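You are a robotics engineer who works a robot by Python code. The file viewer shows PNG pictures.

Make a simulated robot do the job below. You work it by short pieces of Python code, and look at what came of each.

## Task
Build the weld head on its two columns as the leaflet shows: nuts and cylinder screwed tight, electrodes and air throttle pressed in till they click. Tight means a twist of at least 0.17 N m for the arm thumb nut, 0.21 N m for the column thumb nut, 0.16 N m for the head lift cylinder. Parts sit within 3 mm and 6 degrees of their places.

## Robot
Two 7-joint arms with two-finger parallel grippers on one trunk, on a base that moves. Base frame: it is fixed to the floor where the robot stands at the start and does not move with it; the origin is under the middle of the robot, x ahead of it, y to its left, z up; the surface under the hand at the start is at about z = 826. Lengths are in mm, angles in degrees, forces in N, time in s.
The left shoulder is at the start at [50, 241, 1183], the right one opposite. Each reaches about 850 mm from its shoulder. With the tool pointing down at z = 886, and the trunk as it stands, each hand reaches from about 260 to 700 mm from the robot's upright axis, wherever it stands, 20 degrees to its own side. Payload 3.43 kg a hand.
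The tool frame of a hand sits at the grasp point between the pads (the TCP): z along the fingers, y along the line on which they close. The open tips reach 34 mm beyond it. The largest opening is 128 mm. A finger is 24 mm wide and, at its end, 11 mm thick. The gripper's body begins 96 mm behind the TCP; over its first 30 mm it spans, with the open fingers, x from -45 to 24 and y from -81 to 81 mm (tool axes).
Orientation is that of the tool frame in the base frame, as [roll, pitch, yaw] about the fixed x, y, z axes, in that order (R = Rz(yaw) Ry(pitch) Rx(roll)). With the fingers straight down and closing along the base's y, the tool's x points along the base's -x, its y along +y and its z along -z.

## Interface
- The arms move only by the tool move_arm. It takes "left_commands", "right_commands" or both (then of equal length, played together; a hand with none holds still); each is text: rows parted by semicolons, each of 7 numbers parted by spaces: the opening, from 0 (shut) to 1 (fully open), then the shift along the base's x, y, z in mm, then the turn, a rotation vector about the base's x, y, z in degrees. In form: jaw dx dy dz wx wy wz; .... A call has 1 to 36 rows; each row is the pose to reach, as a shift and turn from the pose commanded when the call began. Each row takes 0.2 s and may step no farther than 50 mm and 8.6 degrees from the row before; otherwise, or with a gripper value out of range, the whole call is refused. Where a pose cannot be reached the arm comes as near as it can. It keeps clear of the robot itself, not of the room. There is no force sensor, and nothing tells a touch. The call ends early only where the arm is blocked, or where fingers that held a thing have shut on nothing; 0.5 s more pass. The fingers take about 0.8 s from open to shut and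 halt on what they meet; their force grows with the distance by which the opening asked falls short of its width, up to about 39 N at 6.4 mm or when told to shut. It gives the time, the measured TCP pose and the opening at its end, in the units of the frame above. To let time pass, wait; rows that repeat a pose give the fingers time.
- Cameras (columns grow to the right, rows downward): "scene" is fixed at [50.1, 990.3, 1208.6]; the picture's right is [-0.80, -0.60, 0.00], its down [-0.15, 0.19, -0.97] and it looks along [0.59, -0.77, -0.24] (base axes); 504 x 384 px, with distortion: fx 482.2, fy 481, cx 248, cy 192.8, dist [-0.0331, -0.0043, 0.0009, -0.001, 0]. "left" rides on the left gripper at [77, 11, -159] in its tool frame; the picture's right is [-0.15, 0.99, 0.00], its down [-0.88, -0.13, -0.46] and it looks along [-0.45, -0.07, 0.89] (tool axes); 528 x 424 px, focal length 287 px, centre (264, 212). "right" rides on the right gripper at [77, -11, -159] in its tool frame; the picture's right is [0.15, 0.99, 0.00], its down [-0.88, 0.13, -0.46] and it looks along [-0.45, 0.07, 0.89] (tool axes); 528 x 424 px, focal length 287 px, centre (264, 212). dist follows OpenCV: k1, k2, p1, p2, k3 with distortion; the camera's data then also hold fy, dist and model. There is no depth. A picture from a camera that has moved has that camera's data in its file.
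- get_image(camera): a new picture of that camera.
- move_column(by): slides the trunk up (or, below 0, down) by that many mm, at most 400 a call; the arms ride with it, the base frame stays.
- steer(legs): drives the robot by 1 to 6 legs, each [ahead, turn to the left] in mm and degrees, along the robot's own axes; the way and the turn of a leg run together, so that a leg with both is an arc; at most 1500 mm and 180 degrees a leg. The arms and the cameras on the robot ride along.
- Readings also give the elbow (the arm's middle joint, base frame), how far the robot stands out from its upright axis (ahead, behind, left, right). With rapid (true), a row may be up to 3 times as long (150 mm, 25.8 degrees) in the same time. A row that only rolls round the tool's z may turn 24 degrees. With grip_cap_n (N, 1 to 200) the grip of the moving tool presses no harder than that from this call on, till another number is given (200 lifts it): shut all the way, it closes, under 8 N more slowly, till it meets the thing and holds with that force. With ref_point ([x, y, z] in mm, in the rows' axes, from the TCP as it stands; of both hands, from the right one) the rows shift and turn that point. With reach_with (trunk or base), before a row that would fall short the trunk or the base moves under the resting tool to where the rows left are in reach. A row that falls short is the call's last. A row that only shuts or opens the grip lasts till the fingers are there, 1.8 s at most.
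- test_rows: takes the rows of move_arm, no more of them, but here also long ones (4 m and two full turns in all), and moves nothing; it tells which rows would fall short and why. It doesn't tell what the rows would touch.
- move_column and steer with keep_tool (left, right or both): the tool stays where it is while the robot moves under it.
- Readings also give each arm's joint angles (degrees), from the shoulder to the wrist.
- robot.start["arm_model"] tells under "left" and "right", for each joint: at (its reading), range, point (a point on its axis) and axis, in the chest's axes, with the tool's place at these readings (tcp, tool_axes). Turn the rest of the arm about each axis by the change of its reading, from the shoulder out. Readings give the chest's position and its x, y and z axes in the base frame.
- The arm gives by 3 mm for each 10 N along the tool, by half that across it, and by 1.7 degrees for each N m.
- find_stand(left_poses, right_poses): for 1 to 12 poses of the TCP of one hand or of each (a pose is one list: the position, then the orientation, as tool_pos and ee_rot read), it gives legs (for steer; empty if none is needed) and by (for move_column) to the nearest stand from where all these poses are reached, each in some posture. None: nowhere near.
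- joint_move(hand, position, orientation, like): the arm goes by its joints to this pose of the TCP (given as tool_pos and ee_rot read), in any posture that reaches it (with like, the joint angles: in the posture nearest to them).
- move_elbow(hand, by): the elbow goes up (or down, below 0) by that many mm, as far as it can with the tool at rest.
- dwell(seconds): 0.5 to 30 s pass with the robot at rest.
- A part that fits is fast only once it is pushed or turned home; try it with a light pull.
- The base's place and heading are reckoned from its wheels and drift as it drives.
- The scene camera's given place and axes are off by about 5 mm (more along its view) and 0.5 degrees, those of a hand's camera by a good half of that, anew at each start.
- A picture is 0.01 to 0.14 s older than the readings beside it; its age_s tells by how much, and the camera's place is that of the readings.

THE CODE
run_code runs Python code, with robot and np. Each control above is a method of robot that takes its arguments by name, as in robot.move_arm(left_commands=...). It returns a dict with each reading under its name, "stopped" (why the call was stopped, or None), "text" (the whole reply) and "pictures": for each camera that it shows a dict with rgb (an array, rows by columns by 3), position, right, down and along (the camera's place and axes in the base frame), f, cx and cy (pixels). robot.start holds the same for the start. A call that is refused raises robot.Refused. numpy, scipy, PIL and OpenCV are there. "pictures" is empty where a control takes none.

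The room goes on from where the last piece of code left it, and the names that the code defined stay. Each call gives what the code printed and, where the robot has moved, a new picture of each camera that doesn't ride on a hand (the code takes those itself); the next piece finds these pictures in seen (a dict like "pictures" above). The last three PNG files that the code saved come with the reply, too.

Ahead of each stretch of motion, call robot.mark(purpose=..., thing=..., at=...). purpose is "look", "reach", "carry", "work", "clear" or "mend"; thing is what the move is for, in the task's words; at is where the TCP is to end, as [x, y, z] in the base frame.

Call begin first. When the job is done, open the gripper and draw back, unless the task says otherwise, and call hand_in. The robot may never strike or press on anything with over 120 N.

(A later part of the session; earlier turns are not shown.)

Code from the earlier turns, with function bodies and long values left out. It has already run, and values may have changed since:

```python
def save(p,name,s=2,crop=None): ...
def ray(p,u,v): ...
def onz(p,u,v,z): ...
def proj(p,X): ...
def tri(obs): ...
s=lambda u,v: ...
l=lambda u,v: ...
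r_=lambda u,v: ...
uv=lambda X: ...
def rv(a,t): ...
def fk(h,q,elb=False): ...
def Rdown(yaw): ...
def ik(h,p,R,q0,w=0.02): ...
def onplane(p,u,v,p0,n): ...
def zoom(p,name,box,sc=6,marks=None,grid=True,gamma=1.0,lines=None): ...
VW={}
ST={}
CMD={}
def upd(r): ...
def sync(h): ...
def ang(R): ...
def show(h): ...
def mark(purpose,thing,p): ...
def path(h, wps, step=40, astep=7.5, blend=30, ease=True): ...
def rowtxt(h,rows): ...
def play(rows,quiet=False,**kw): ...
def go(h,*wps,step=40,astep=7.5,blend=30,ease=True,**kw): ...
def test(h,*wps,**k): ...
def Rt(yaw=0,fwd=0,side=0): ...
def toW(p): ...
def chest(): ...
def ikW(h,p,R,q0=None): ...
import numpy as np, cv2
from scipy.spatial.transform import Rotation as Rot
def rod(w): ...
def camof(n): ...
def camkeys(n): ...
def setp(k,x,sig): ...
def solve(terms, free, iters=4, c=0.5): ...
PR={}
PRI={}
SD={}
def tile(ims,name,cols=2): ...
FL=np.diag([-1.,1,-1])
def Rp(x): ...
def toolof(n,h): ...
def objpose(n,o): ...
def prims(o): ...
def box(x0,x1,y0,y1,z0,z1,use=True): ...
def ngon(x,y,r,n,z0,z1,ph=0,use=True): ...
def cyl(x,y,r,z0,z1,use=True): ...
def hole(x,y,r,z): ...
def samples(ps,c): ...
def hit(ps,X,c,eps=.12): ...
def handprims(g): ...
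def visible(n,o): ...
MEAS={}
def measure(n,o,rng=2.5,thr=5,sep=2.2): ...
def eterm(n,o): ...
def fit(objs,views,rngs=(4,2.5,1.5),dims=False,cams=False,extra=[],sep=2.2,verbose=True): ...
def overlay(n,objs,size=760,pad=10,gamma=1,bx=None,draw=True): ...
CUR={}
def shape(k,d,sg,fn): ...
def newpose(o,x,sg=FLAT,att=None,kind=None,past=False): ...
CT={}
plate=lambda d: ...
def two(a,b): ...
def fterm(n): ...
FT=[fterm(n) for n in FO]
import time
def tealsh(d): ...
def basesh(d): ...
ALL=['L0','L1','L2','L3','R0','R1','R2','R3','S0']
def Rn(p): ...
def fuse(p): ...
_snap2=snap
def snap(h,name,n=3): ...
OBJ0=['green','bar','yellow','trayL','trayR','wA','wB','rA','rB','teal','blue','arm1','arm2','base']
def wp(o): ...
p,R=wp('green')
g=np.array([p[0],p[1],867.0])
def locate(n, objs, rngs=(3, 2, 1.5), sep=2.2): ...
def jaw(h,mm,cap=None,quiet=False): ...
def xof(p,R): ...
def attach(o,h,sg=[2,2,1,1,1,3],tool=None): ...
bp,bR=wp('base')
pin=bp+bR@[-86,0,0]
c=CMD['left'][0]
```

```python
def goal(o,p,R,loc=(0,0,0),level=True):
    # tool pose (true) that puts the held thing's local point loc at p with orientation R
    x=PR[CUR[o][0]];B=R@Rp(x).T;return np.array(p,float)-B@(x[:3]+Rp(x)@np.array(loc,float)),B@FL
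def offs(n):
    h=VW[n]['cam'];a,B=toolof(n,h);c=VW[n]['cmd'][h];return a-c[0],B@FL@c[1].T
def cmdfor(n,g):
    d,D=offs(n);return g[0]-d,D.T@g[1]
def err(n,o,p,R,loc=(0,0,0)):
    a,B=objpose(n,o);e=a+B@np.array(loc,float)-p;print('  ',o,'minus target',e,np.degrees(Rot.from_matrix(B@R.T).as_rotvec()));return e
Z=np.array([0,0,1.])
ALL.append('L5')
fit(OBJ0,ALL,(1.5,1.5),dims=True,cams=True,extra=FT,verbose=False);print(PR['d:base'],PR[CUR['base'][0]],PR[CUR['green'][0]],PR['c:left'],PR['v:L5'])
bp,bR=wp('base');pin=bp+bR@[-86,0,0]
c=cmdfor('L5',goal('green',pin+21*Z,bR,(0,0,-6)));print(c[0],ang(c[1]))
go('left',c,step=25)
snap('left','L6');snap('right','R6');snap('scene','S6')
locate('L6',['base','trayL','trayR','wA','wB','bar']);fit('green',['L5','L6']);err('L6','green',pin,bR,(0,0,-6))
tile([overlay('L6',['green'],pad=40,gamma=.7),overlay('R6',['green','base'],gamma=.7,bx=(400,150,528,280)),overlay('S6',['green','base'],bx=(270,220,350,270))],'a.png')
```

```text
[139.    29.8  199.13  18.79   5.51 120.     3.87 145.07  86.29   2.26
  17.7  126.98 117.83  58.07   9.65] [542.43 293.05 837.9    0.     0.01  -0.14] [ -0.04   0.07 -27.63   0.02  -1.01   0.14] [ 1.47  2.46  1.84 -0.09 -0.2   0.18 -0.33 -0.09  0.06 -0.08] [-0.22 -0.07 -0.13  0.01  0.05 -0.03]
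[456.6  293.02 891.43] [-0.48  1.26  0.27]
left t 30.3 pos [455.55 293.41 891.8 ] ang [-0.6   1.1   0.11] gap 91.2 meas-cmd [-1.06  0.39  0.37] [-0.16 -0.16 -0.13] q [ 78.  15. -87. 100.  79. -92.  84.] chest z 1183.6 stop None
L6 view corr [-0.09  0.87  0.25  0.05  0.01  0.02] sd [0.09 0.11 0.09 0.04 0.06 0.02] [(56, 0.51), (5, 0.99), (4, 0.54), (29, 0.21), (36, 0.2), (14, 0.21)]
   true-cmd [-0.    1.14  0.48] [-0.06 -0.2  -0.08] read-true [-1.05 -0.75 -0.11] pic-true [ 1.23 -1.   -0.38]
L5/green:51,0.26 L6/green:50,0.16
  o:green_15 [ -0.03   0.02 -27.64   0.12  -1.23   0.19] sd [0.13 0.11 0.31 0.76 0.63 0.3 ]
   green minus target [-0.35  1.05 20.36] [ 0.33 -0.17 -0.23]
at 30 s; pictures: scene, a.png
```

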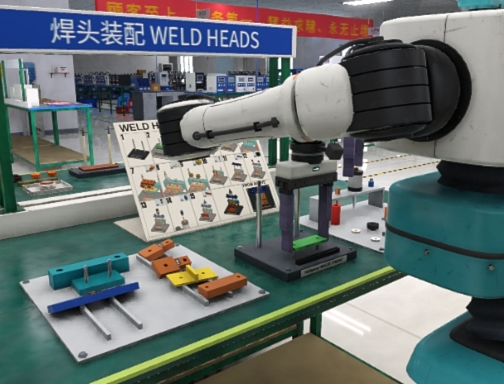

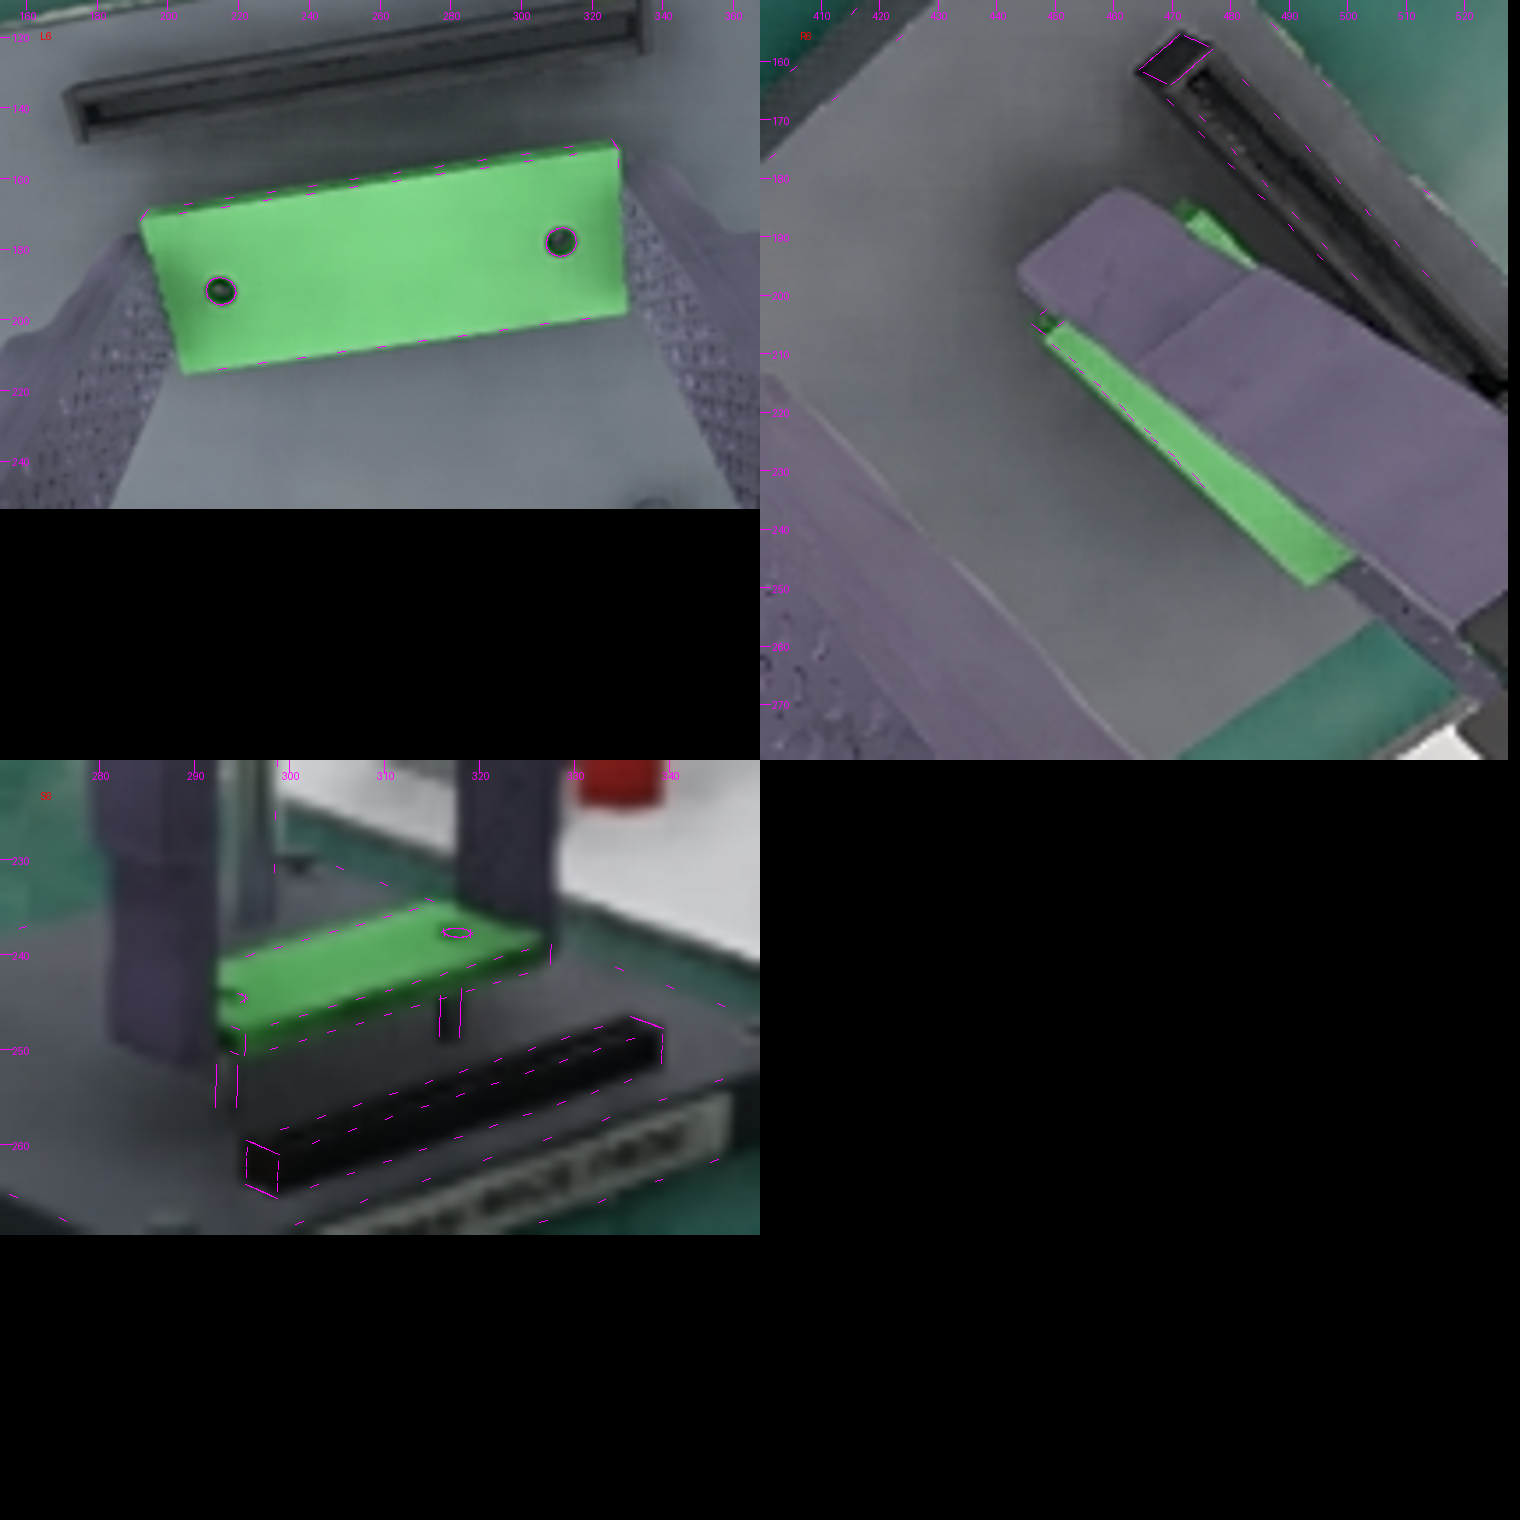

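```python
overlay('L6',['green','base'],size=1500,gamma=.7,bx=(110,90,400,270)).save('a.png')
overlay('L6',['green','base','trayR','trayL','wA','wB','bar'],size=1584,gamma=.8,bx=(0,0,528,300)).save('b.png')
```

```text
at 30 s; pictures: a.png, b.png
```

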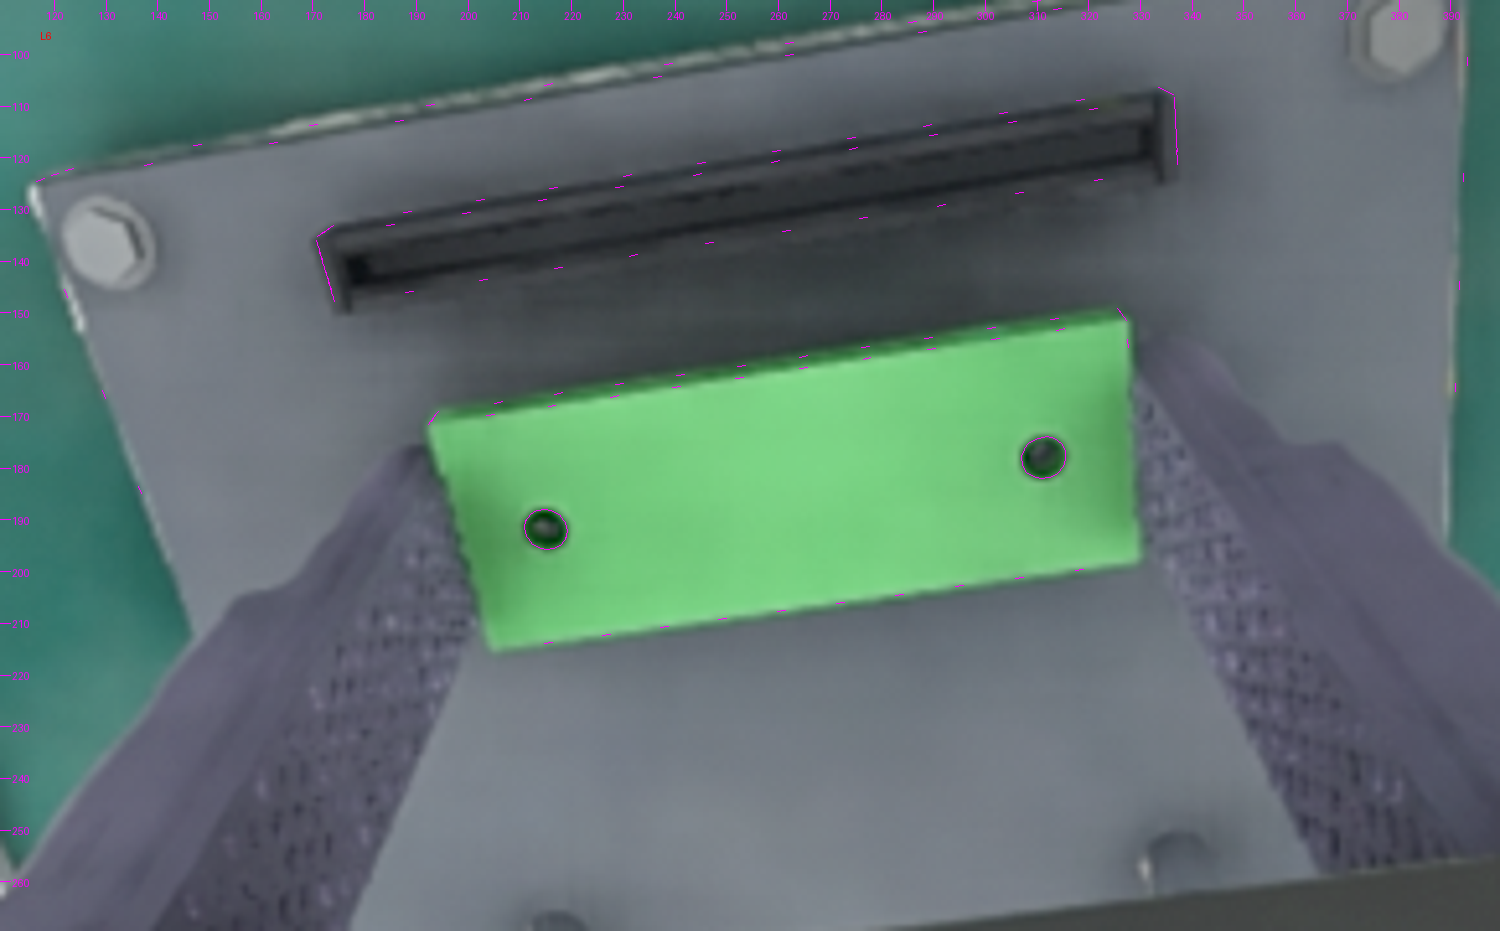

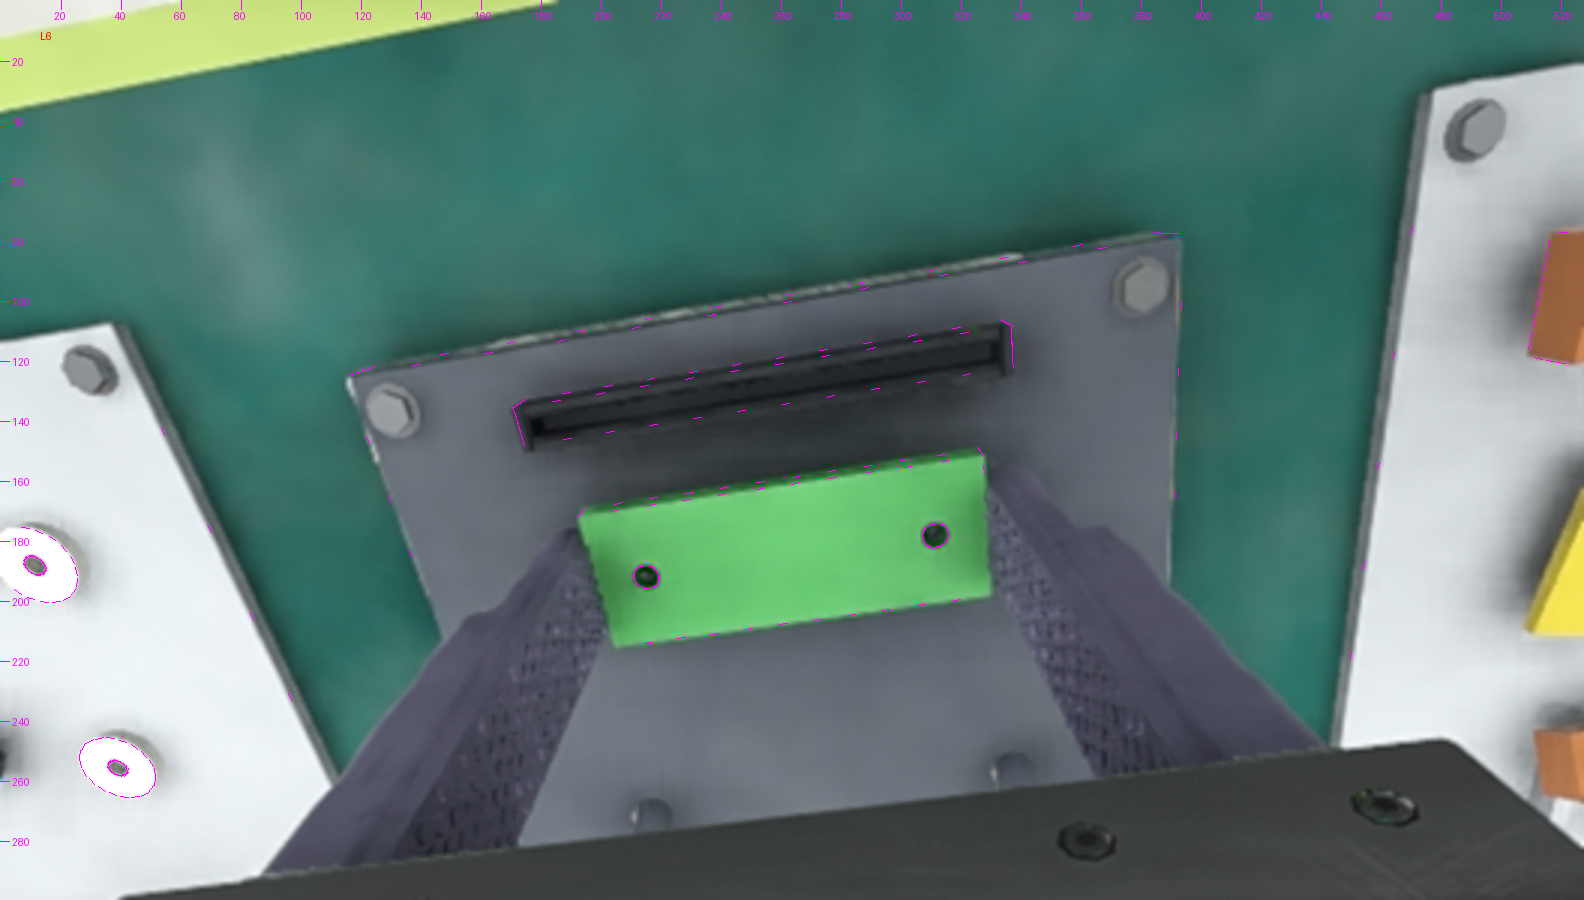

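```python
G=lambda n,o,p,R,loc: cmdfor(n,goal(o,p,R,loc))
go('left',G('L6','green',pin+19.5*Z,bR,(0,0,-6)),G('L6','green',pin+12*Z,bR,(0,0,-6)),step=4,blend=.5)
snap('left','L7');locate('L7',['base','trayL','trayR','wA','wB','bar']);err('L7','green',pin,bR,(0,0,-6))
overlay('L7',['green'],size=1200,gamma=.7,pad=25).save('a.png')
```

```text
left t 31.4 pos [457.7  291.07 883.  ] ang [-0.2  1.1  0. ] gap 91.2 meas-cmd [ 0.64 -1.09 -0.07] [ 0.06 -0.34  0.05] q [ 77.  15. -87. 100.  79. -92.  84.] chest z 1183.6 stop None
L7 view corr [-0.35  0.89  0.77 -0.05  0.02 -0.03] sd [0.08 0.08 0.11 0.03 0.06 0.03] [(107, 0.7), (5, 0.15), (4, 0.49), (19, 0.24), (36, 0.35)]
   true-cmd [0.13 0.33 0.16] [ 0.06 -0.27 -0.06] read-true [ 0.51 -1.42 -0.22] pic-true [ 0.19 -0.36 -1.32]
   green minus target [ 0.17 -0.74 11.67] [ 0.12 -0.06  0.02]
at 31 s; pictures: scene, a.png
```

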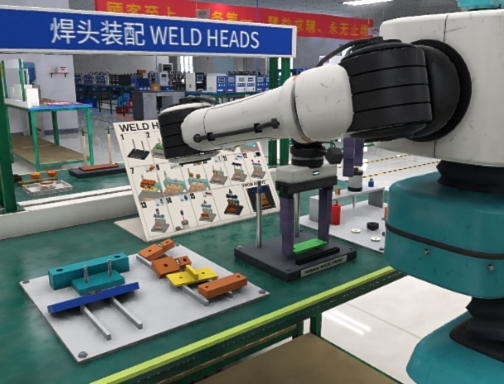

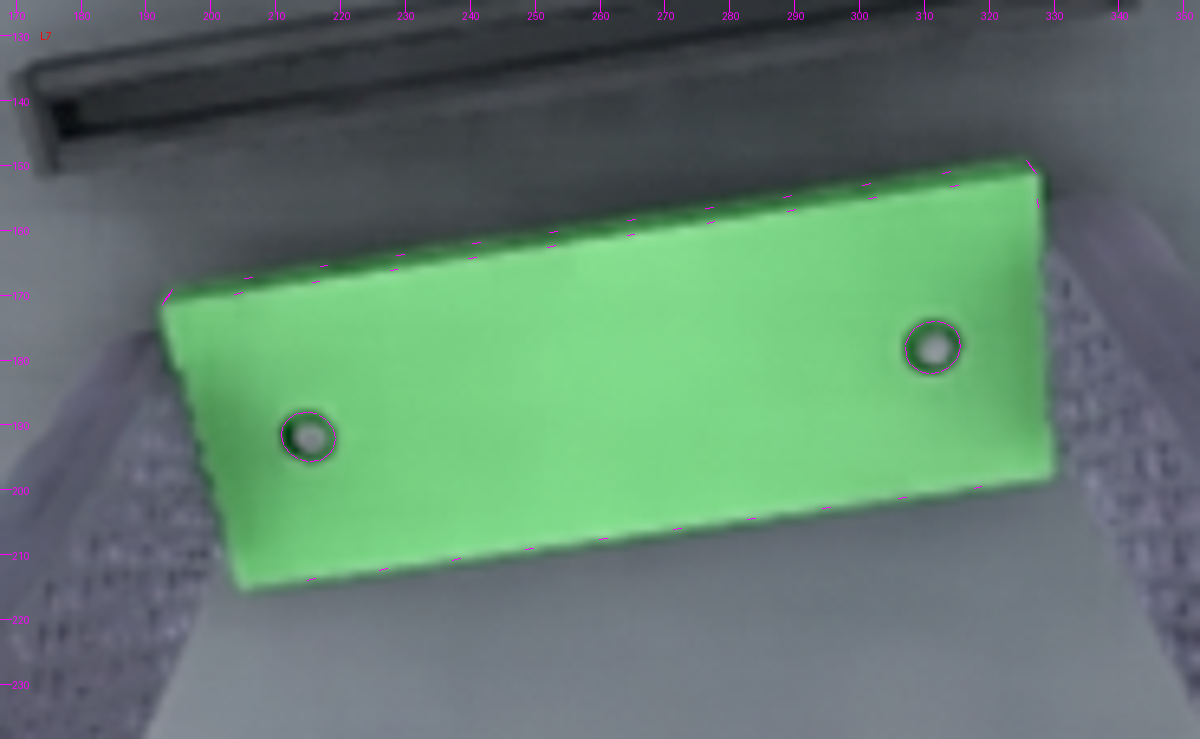

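```python
c=CMD['left'][0]
go('left',(c+[0,0.2,-11.4],None),step=8)
mark('clear','green insulating plate',c+[0,0,40])
jaw('left',102)
newpose('green',xof(pin+6*Z,bR),[.4,.4,.3,.1,.1,.4])
p,R=wp('bar');g=np.array([p[0],p[1],870.5]);c=CMD['left'][0]
mark('reach','copper bar',g)
go('left',([c[0],c[1],925],None),([g[0],g[1],925],Rt(.7)),(g,None),blend=30)
snap('left','L8');locate('L8',['trayL','bar','yellow','blue']);
overlay('L8',['bar'],size=1200,pad=45).save('a.png')
```

```text
left t 32.3 pos [456.62 292.44 874.1 ] ang [-0.2  1.1  0. ] gap 91.2 meas-cmd [-0.44  0.08  2.43] [ 0.06 -0.34  0.05] q [ 76.  15. -88.  99.  78. -91.  84.] chest z 1184.9 stop None
left t 33.1 pos [457.76 289.64 874.8 ] ang [-0.3   1.    0.01] gap 101.9 meas-cmd [ 0.7  -2.72  3.13] [ 0.06 -0.44 -0.05] q [ 76.  14. -88.  99.  78. -91.  84.] chest z 1184.7 stop None
left t 35.7 pos [429.82 520.29 869.8 ] ang [0.8 0.2 0.1] gap 101.9 meas-cmd [-0.64 -0.65 -0.7 ] [0.1 0.2 0.1] q [ 72.  59. -86. 123.  76. -86.  66.] chest z 1184.6 stop None
L8 view corr [ 0.34  0.52  0.75  0.02 -0.04 -0.01] sd [0.09 0.07 0.17 0.07 0.07 0.05] [(9, 0.3), (88, 0.25), (47, 0.31)]
   true-cmd [ 0.29  0.89 -0.24] [0.11 0.08 0.09] read-true [-0.94 -1.55 -0.46] pic-true [ 0.25  0.51 -1.03]
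at 36 s; pictures: scene, a.png
```

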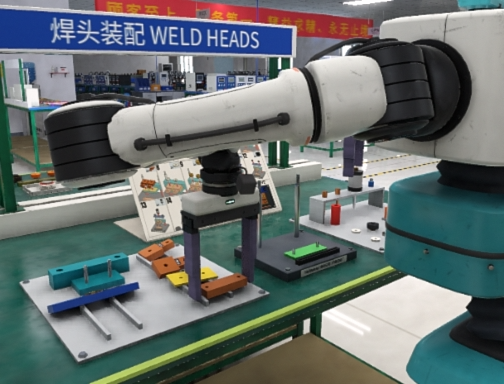

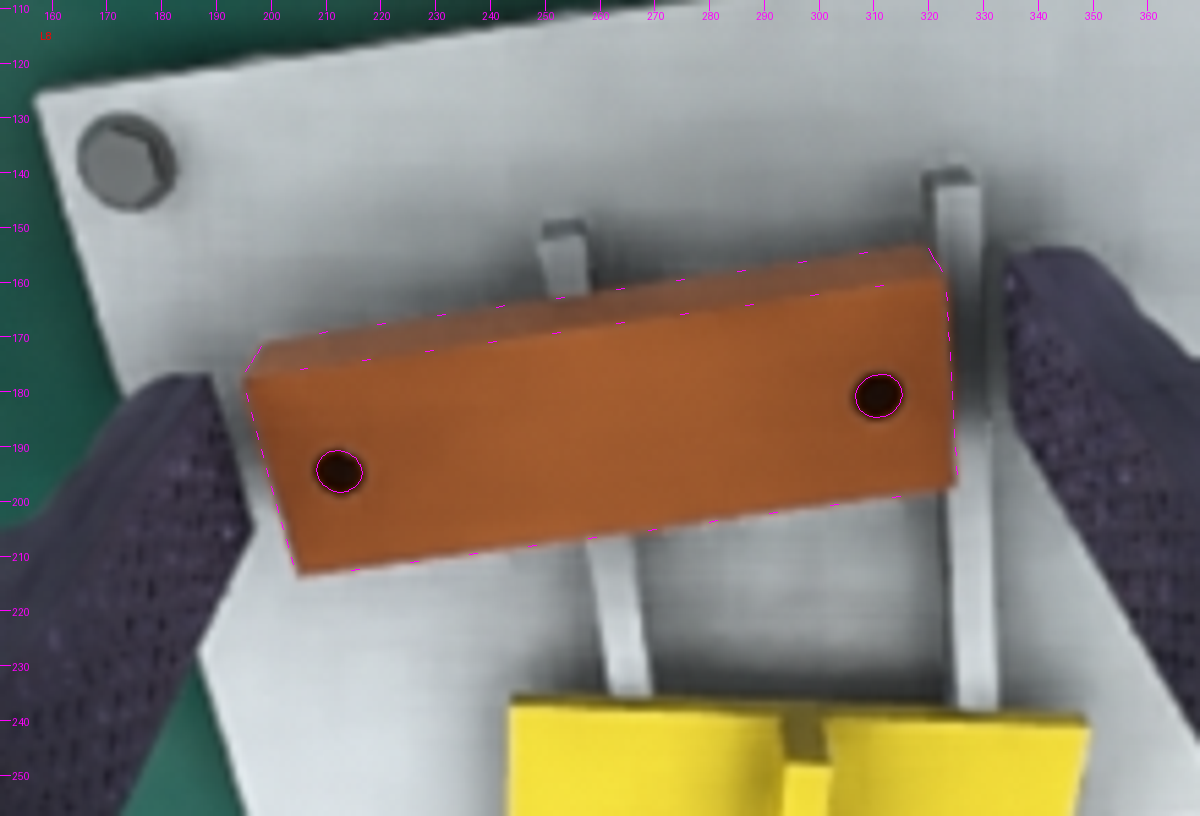

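```python
snap('scene','S8');snap('right','R8')
def fingerov(n,h,tn,sc=8):
    c=camof(n);a,B=toolof(tn,h);g=VW[tn]['gaps'][h]/2;f=lambda pts:proj(c,np.array(pts,float)@B.T+a);ls=[]
    for sg in(-1,1):
        for y in(g,g+11): ls.append(f([[-12,sg*y,0],[-12,sg*y,-34],[12,sg*y,-34],[12,sg*y,0]]))
    q=np.vstack(ls);b=np.r_[q.min(0)-8,q.max(0)+8];return zoom(c,None,b,760/max(b[2]-b[0],b[3]-b[1]),gamma=.6,lines=ls)
tile([fingerov('S4','left','L4'),fingerov('S8','left','L8'),fingerov('S5','left','L5'),fingerov('R6','left','L6')],'a.png')
locate('R8',['base','trayR','wA','wB','rA'])
fit('green',['R8','S8'])
tile([overlay('R8','green'),overlay('S8','green')],'b.png')
```

```text
R8 view corr [ 0.16 -0.    0.05  0.08  0.01 -0.08] sd [0.18 0.14 0.14 0.04 0.05 0.02] [(119, 0.39), (23, 0.19), (36, 0.22), (36, 0.18), (54, 0.19)]
   true-cmd [-0.96  1.25  0.36] [-0.01 -0.07 -0.05] read-true [-0.06 -0.08 -0.06] pic-true [-0.26  0.09 -0.03]
R8/green:87,0.18 S8/green:67,0.22
  o:green_16 [456.64 292.95 844.16   0.06  -0.    -0.12] sd [0.09 0.14 0.12 0.09 0.1  0.15]
at 36 s; pictures: a.png, b.png
```

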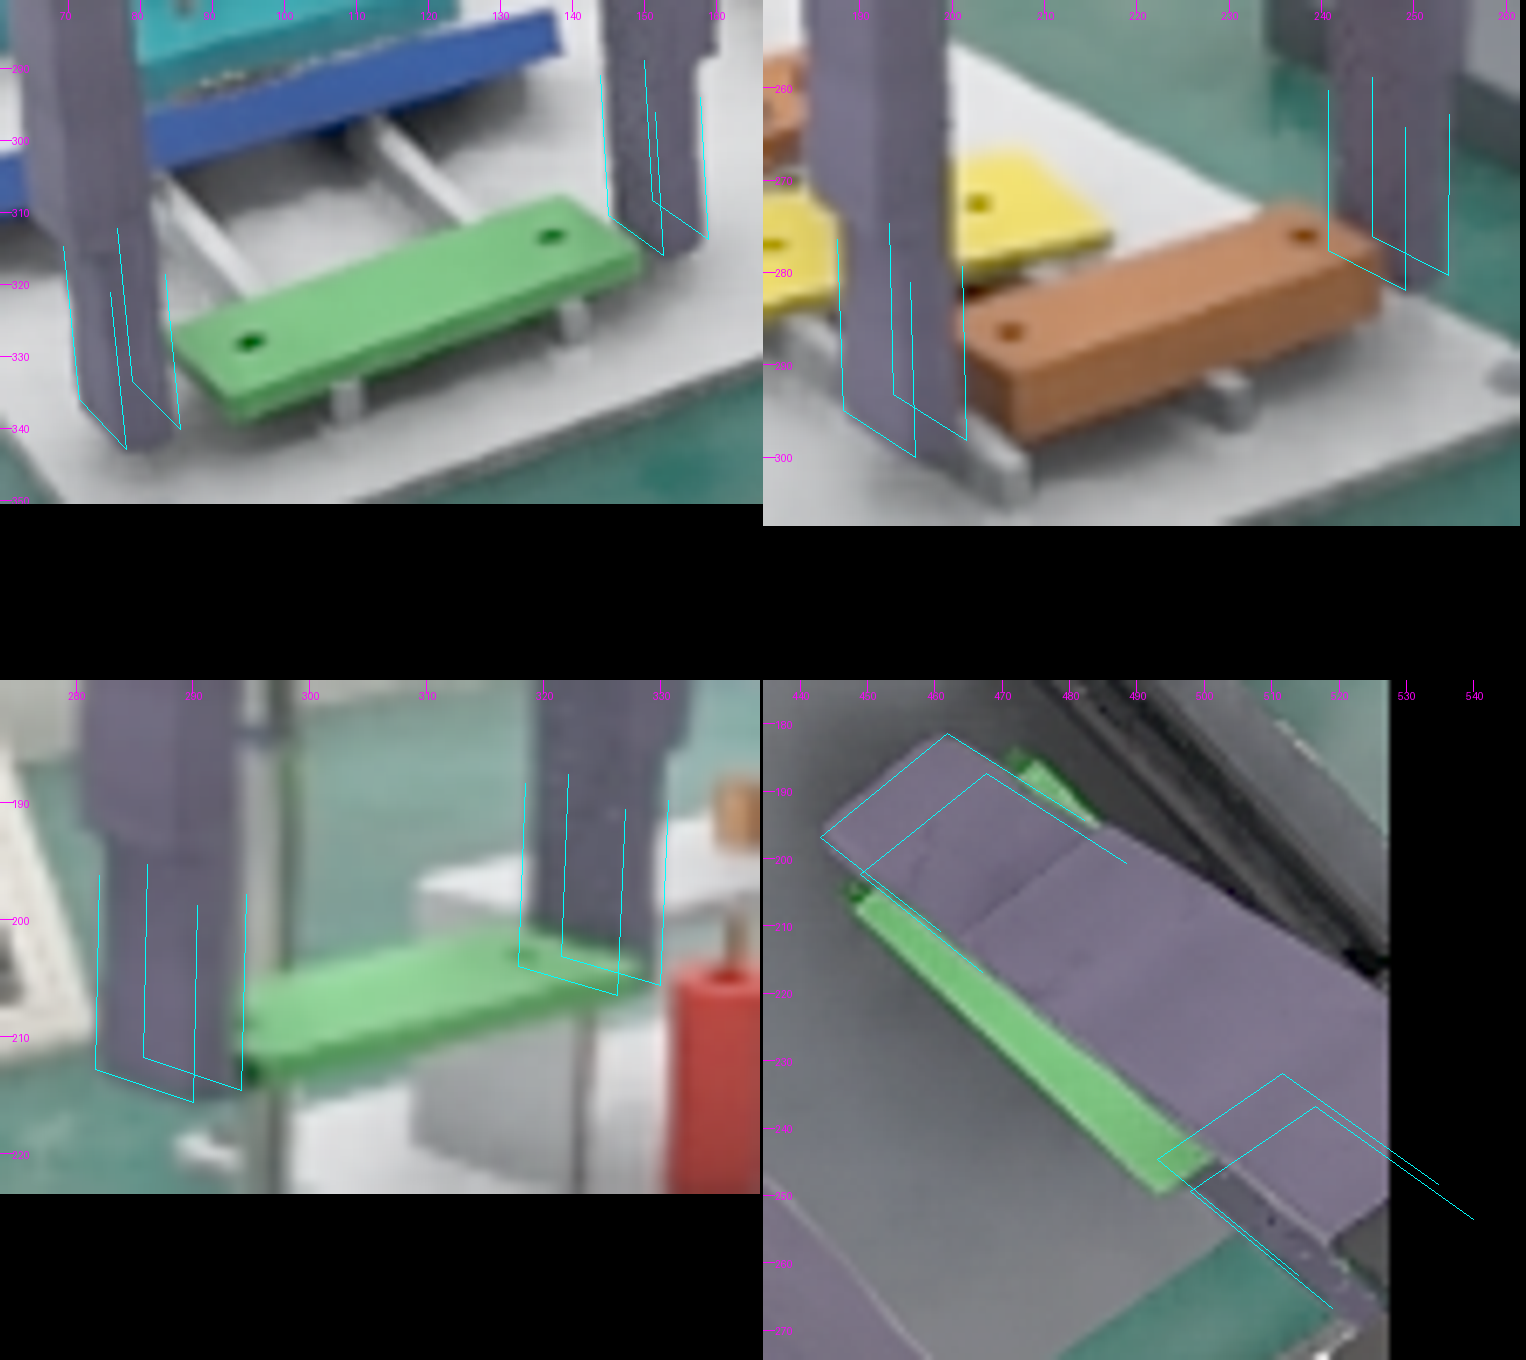

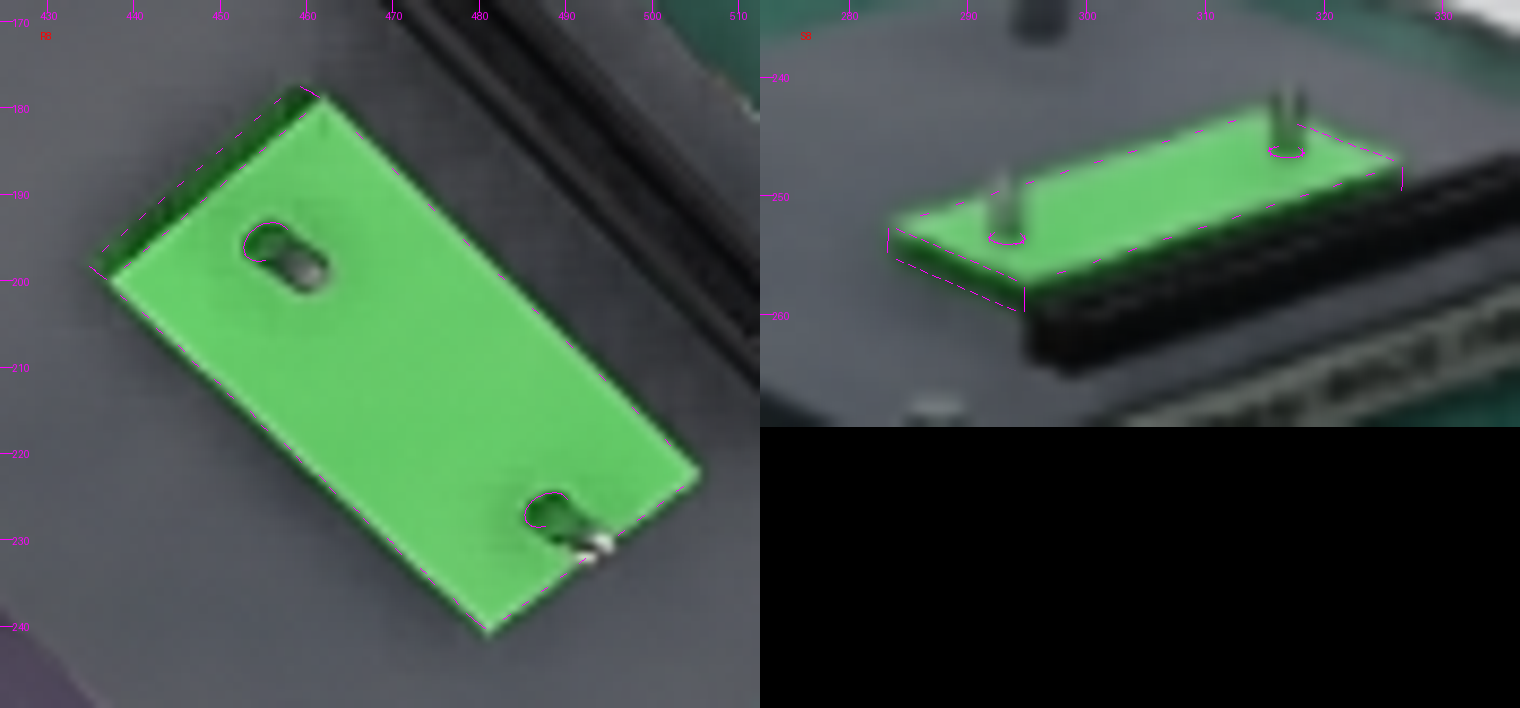

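```python
PRI['f:']=(np.array([12,34,0.]),np.array([.5,.5,.8]))
kb=CUR['base'][0]
FT.append((lambda:np.array([(PR[kb][2]-839.8)*.3]),[kb],.15))
ALL+=['L6','L7','L8','R8','S8']
def refit(): 
    t0=time.time();fit(OBJ0,ALL,(1.5,1.5),dims=True,cams=True,extra=FT,verbose=False);print('base',PR[kb],'cL',PR['c:left'],'cR',PR['c:right'],PR['f:'],round(time.time()-t0))
refit();print(PR[CUR['green'][0]],PR[CUR['bar'][0]],PR['d:bar'],PR['d:base'])
c=CMD['left'][0]
play({'left':[(c+[0,-.6,2],CMD['left'][1],95/128),(c+[0,-.6,2],CMD['left'][1],0)]},grip_cap_n=25)
a,B=toolof('L8','left');attach('bar','left',tool=(a+[0,-.6,2],B))
bp,bR=wp('base');pin=wp('green')[0]
mark('carry','copper bar',[*pin[:2],883])
c=CMD['left'][0]
g=goal('bar',pin+17*Z,bR,(0,0,-14))
go('left',([*c[:2],930],None),([*g[0][:2],930],g[1]),g,blend=30)
snap('left','L9');snap('right','R9');snap('scene','S9')
REF=['base','trayL','trayR','wA','wB']
fit('bar','L9');locate('L9',REF+['green']);err('L9','bar',pin,bR,(0,0,-14))
overlay('L9',['bar','green'],size=1200,pad=35,gamma=.7).save('a.png')
```

```text
base [542.1  292.81 838.12   0.     0.01  -0.11] cL [ 1.61  2.34  0.81 -0.09 -0.19  0.19 -0.25 -0.09  0.14 -0.12] cR [ 2.09 -0.71  4.89 -0.09  0.01  0.18  0.11 -0.03  0.01 -0.02] [11.7  34.09  0.66] 26
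[456.43 292.83 844.19   0.05  -0.    -0.13] [430.11 520.83 847.97  -0.02  -0.02   0.74] [27.87 85.86 13.96 33.98  2.86] [138.77  29.85 199.11  18.93   5.47 120.     3.83 145.42  86.2    2.29
  17.42 126.94 117.82  58.21   9.62]
left t 37.0 pos [430.94 520.37 871.8 ] ang [0.8 0.2 0.1] gap 85.8 meas-cmd [ 0.47  0.03 -0.7 ] [0.1 0.2 0.1] q [ 72.  59. -86. 123.  77. -86.  66.] chest z 1184.6 stop None
bar in hand [ -0.55  -0.19 -24.03  -0.12  -0.11  -0.01]
left t 39.4 pos [456.89 292.62 898.4 ] ang [-0.3 -0.   0.2] gap 85.8 meas-cmd [-0.14 -0.35 -0.83] [ 0.08 -0.12 -0.2 ] q [ 78.  15. -86. 101.  79. -93.  85.] chest z 1184.6 stop None
L9/bar:68,0.15
  o:bar_17 [ -1.51   0.23 -23.43   0.09  -0.72  -0.01] sd [0.14 0.13 0.36 0.74 0.52 0.29]
L9 view corr [-0.15  0.51  0.1  -0.06 -0.02  0.11] sd [0.09 0.1  0.12 0.04 0.06 0.03] [(65, 0.38), (6, 0.12), (5, 0.09), (33, 0.19), (36, 0.29), (10, 0.89)]
   true-cmd [ 0.44 -0.06 -0.62] [ 0.01 -0.2  -0.09] read-true [-0.58 -0.29 -0.21] pic-true [ 0.87 -0.74  0.01]
   bar minus target [-0.23  0.41 16.98] [ 0.22 -0.81 -0.08]
at 39 s; pictures: scene, a.png
```

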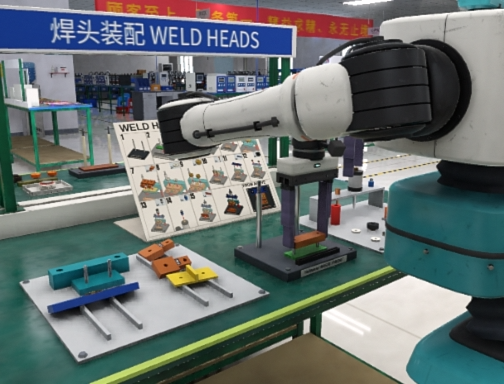

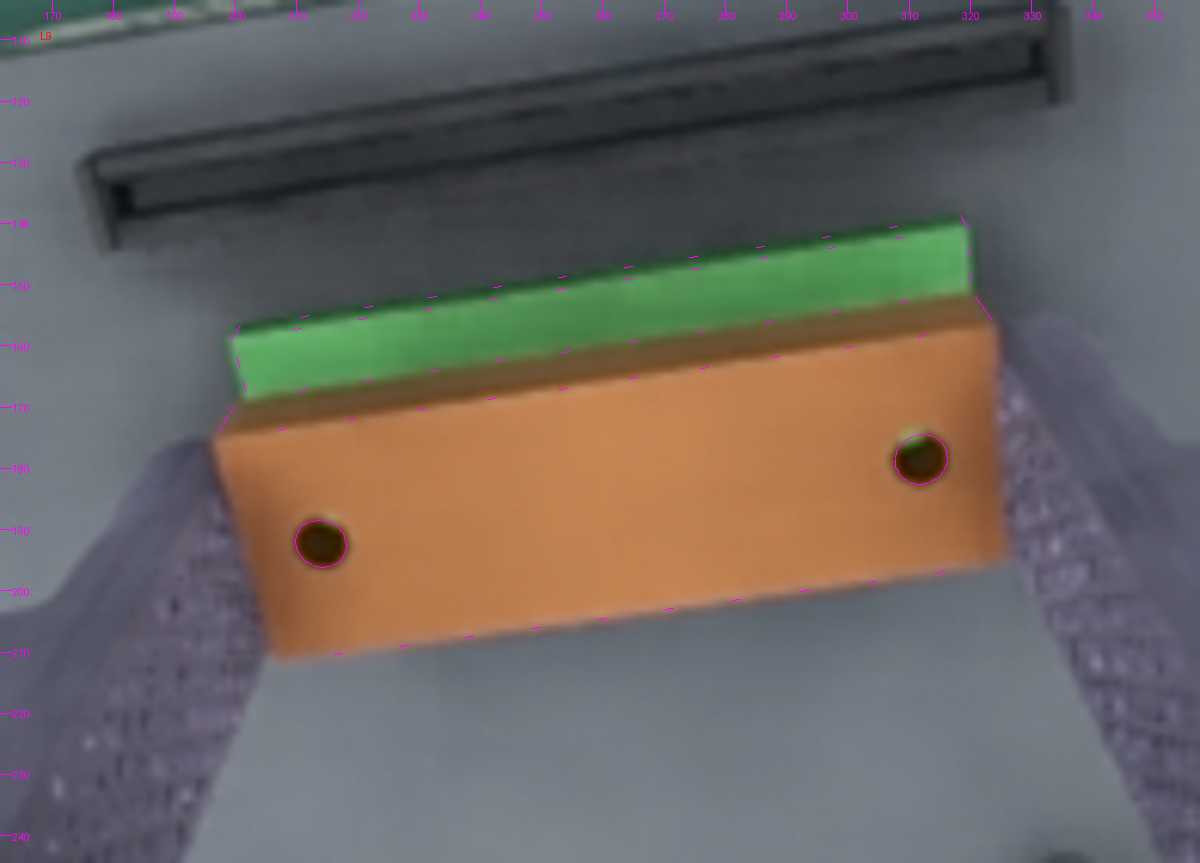

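```python
def lag(h): return float(ST[h][0][2]-CMD[h][0][2])
go('left',G('L9','bar',pin+13.5*Z,bR,(0,0,-14)),G('L9','bar',pin+6*Z,bR,(0,0,-14)),step=5,blend=.5)
if lag('left')<1.5:
    go('left',G('L9','bar',pin+0*Z,bR,(0,0,-14)),step=8)
snap('left','L10');locate('L10',REF+['green']);err('L10','bar',pin,bR,(0,0,-14))
overlay('L10',['bar','green'],size=1200,pad=35,gamma=.7).save('a.png')
```

```text
left t 40.7 pos [459.12 292.37 888.9 ] ang [-0.3  0.9 -0.1] gap 85.8 meas-cmd [ 1.33 -0.33  0.68] [-0.   -0.02 -0.28] q [ 78.  15. -88. 100.  79. -91.  84.] chest z 1184.2 stop None
left t 41.5 pos [458.54 292.63 882.  ] ang [-0.1  0.7 -0.1] gap 85.8 meas-cmd [ 0.74 -0.07 -0.22] [-0.   -0.22 -0.08] q [ 77.  15. -88. 100.  78. -91.  84.] chest z 1184.2 stop None
L10 view corr [-0.55  0.46  0.   -0.06 -0.   -0.05] sd [0.08 0.09 0.11 0.04 0.06 0.03] [(76, 0.44), (5, 0.1), (4, 0.08), (17, 0.13), (36, 0.29), (8, 1.06)]
   true-cmd [0.17 0.11 0.2 ] [-0.06 -0.2  -0.2 ] read-true [ 0.57 -0.19 -0.42] pic-true [ 0.52 -0.73  0.42]
   bar minus target [-0.26  0.14  0.82] [-0.07 -0.01 -0.11]
at 42 s; pictures: scene, a.png
```

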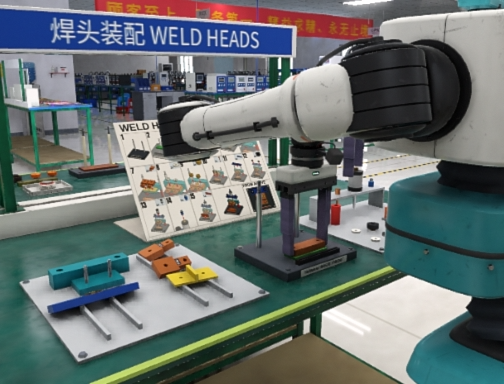

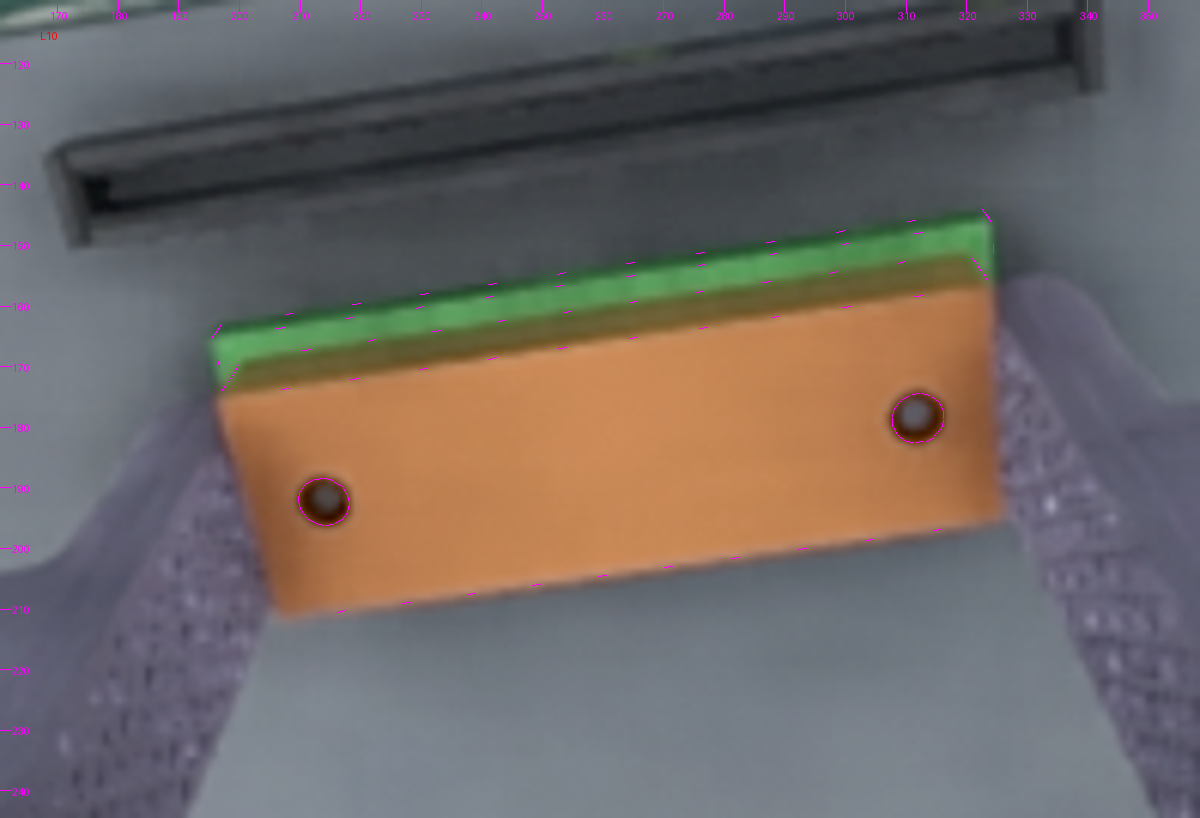

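```python
for y in(90,-90):
    print(y,ikW('left',[641,679,880],Rt(y),[84,52,-92,71,89,-83,19+y]),ikW('left',[542,293,1040],Rt(y),[95,10,-90,80,95,-95,70+y]))
c3=camof('R3');cS=camof('S0')
for nm,a,b in[('rack FL',(679,545),(600,281)),('rack FR',(86,123),(958,195))]:
    print(nm,tri([(c3,a[0]/2.5-.3,a[1]/2.5-.3),(cS,225+b[0]/6-.5,155+b[1]/6-.5)]))
c=CMD['left'][0]
mark('clear','copper bar',c+[0,0,50])
jaw('left',100,quiet=True)
newpose('bar',xof(pin+14*Z,bR),[.4,.4,.3,.1,.1,.4])
tp,tR=wp('teal');ra=wp('rA')[0]
mark('reach','red column sleeve',[*ra[:2],935])
play({'left':path('left',[([c[0],c[1],950],None),([470,470,985],Rt(-30),70),([tp[0],tp[1],950],Rt(-90.9),48)],blend=60),
      'right':path('right',[([*ra[:2],935],Rt(0),46)],step=15,astep=4)})
snap('left','L11');snap('right','R11');snap('scene','S11')
locate('R11',['base','trayR','wA','wB','rA']);locate('L11',['trayL','teal','arm1','arm2','blue','yellow'])
save(VW['R11'],'a.png',2.5);save(VW['L11'],'b.png',2.5)
```

```text
90 (array([ 83.,  45., -92.,  59.,  89., -82., 104.]), 0.0) (array([ 99.,  10., -86.,  79.,  98., -97., 160.]), 0.0)
-90 (array([ 83.,  45., -92.,  59.,  89., -82., -76.]), 0.0) (array([ 99.,  10., -86.,  79.,  98., -97., -20.]), 0.0)
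rack FL (array([595.4,  90.9, 885.9]), [1.9, 1.9])
rack FR (array([ 595.8, -158. ,  885.3]), [0.0, 0.0])
left t 46.2 pos [639.64 679.08 949.5 ] ang [-91.    0.1   0. ] gap 47.7 meas-cmd [-1.18 -0.03 -0.5 ] [ 0.   0.1 -0.1] q [ 85.  46. -79.  61.  83. -94. -76.] chest z 1184.8 stop None
right t 46.2 pos [579.76  65.13 935.2 ] ang [ 0.1 -0.  -0.2] gap 46.0 meas-cmd [0.77 0.1  0.2 ] [-0.2 -0.   0.1] q [  92.   41.  -96.   88.  -88.   86. -133.] chest z 1184.8 stop None
R11 view corr [ 0.25 -0.03  0.28  0.04  0.   -0.01] sd [0.13 0.11 0.22 0.06 0.06 0.04] [(33, 0.39), (9, 0.1), (36, 0.41), (50, 0.22)]
   true-cmd [0.09 0.73 0.11] [-0.2   0.    0.11] read-true [ 0.68 -0.62  0.09] pic-true [-1.17  0.68 -0.65]
L11 view corr [ 0.5   0.22  0.42  0.04 -0.01  0.02] sd [0.11 0.14 0.15 0.05 0.05 0.04] [(18, 0.13), (111, 0.4), (9, 0.23), (15, 0.3), (105, 0.42)]
   true-cmd [0.02 0.16 0.06] [-0.03  0.06 -0.09] read-true [-1.2  -0.2  -0.56] pic-true [ 0.21 -0.24 -0.27]
at 46 s; pictures: scene, a.png, b.png
```

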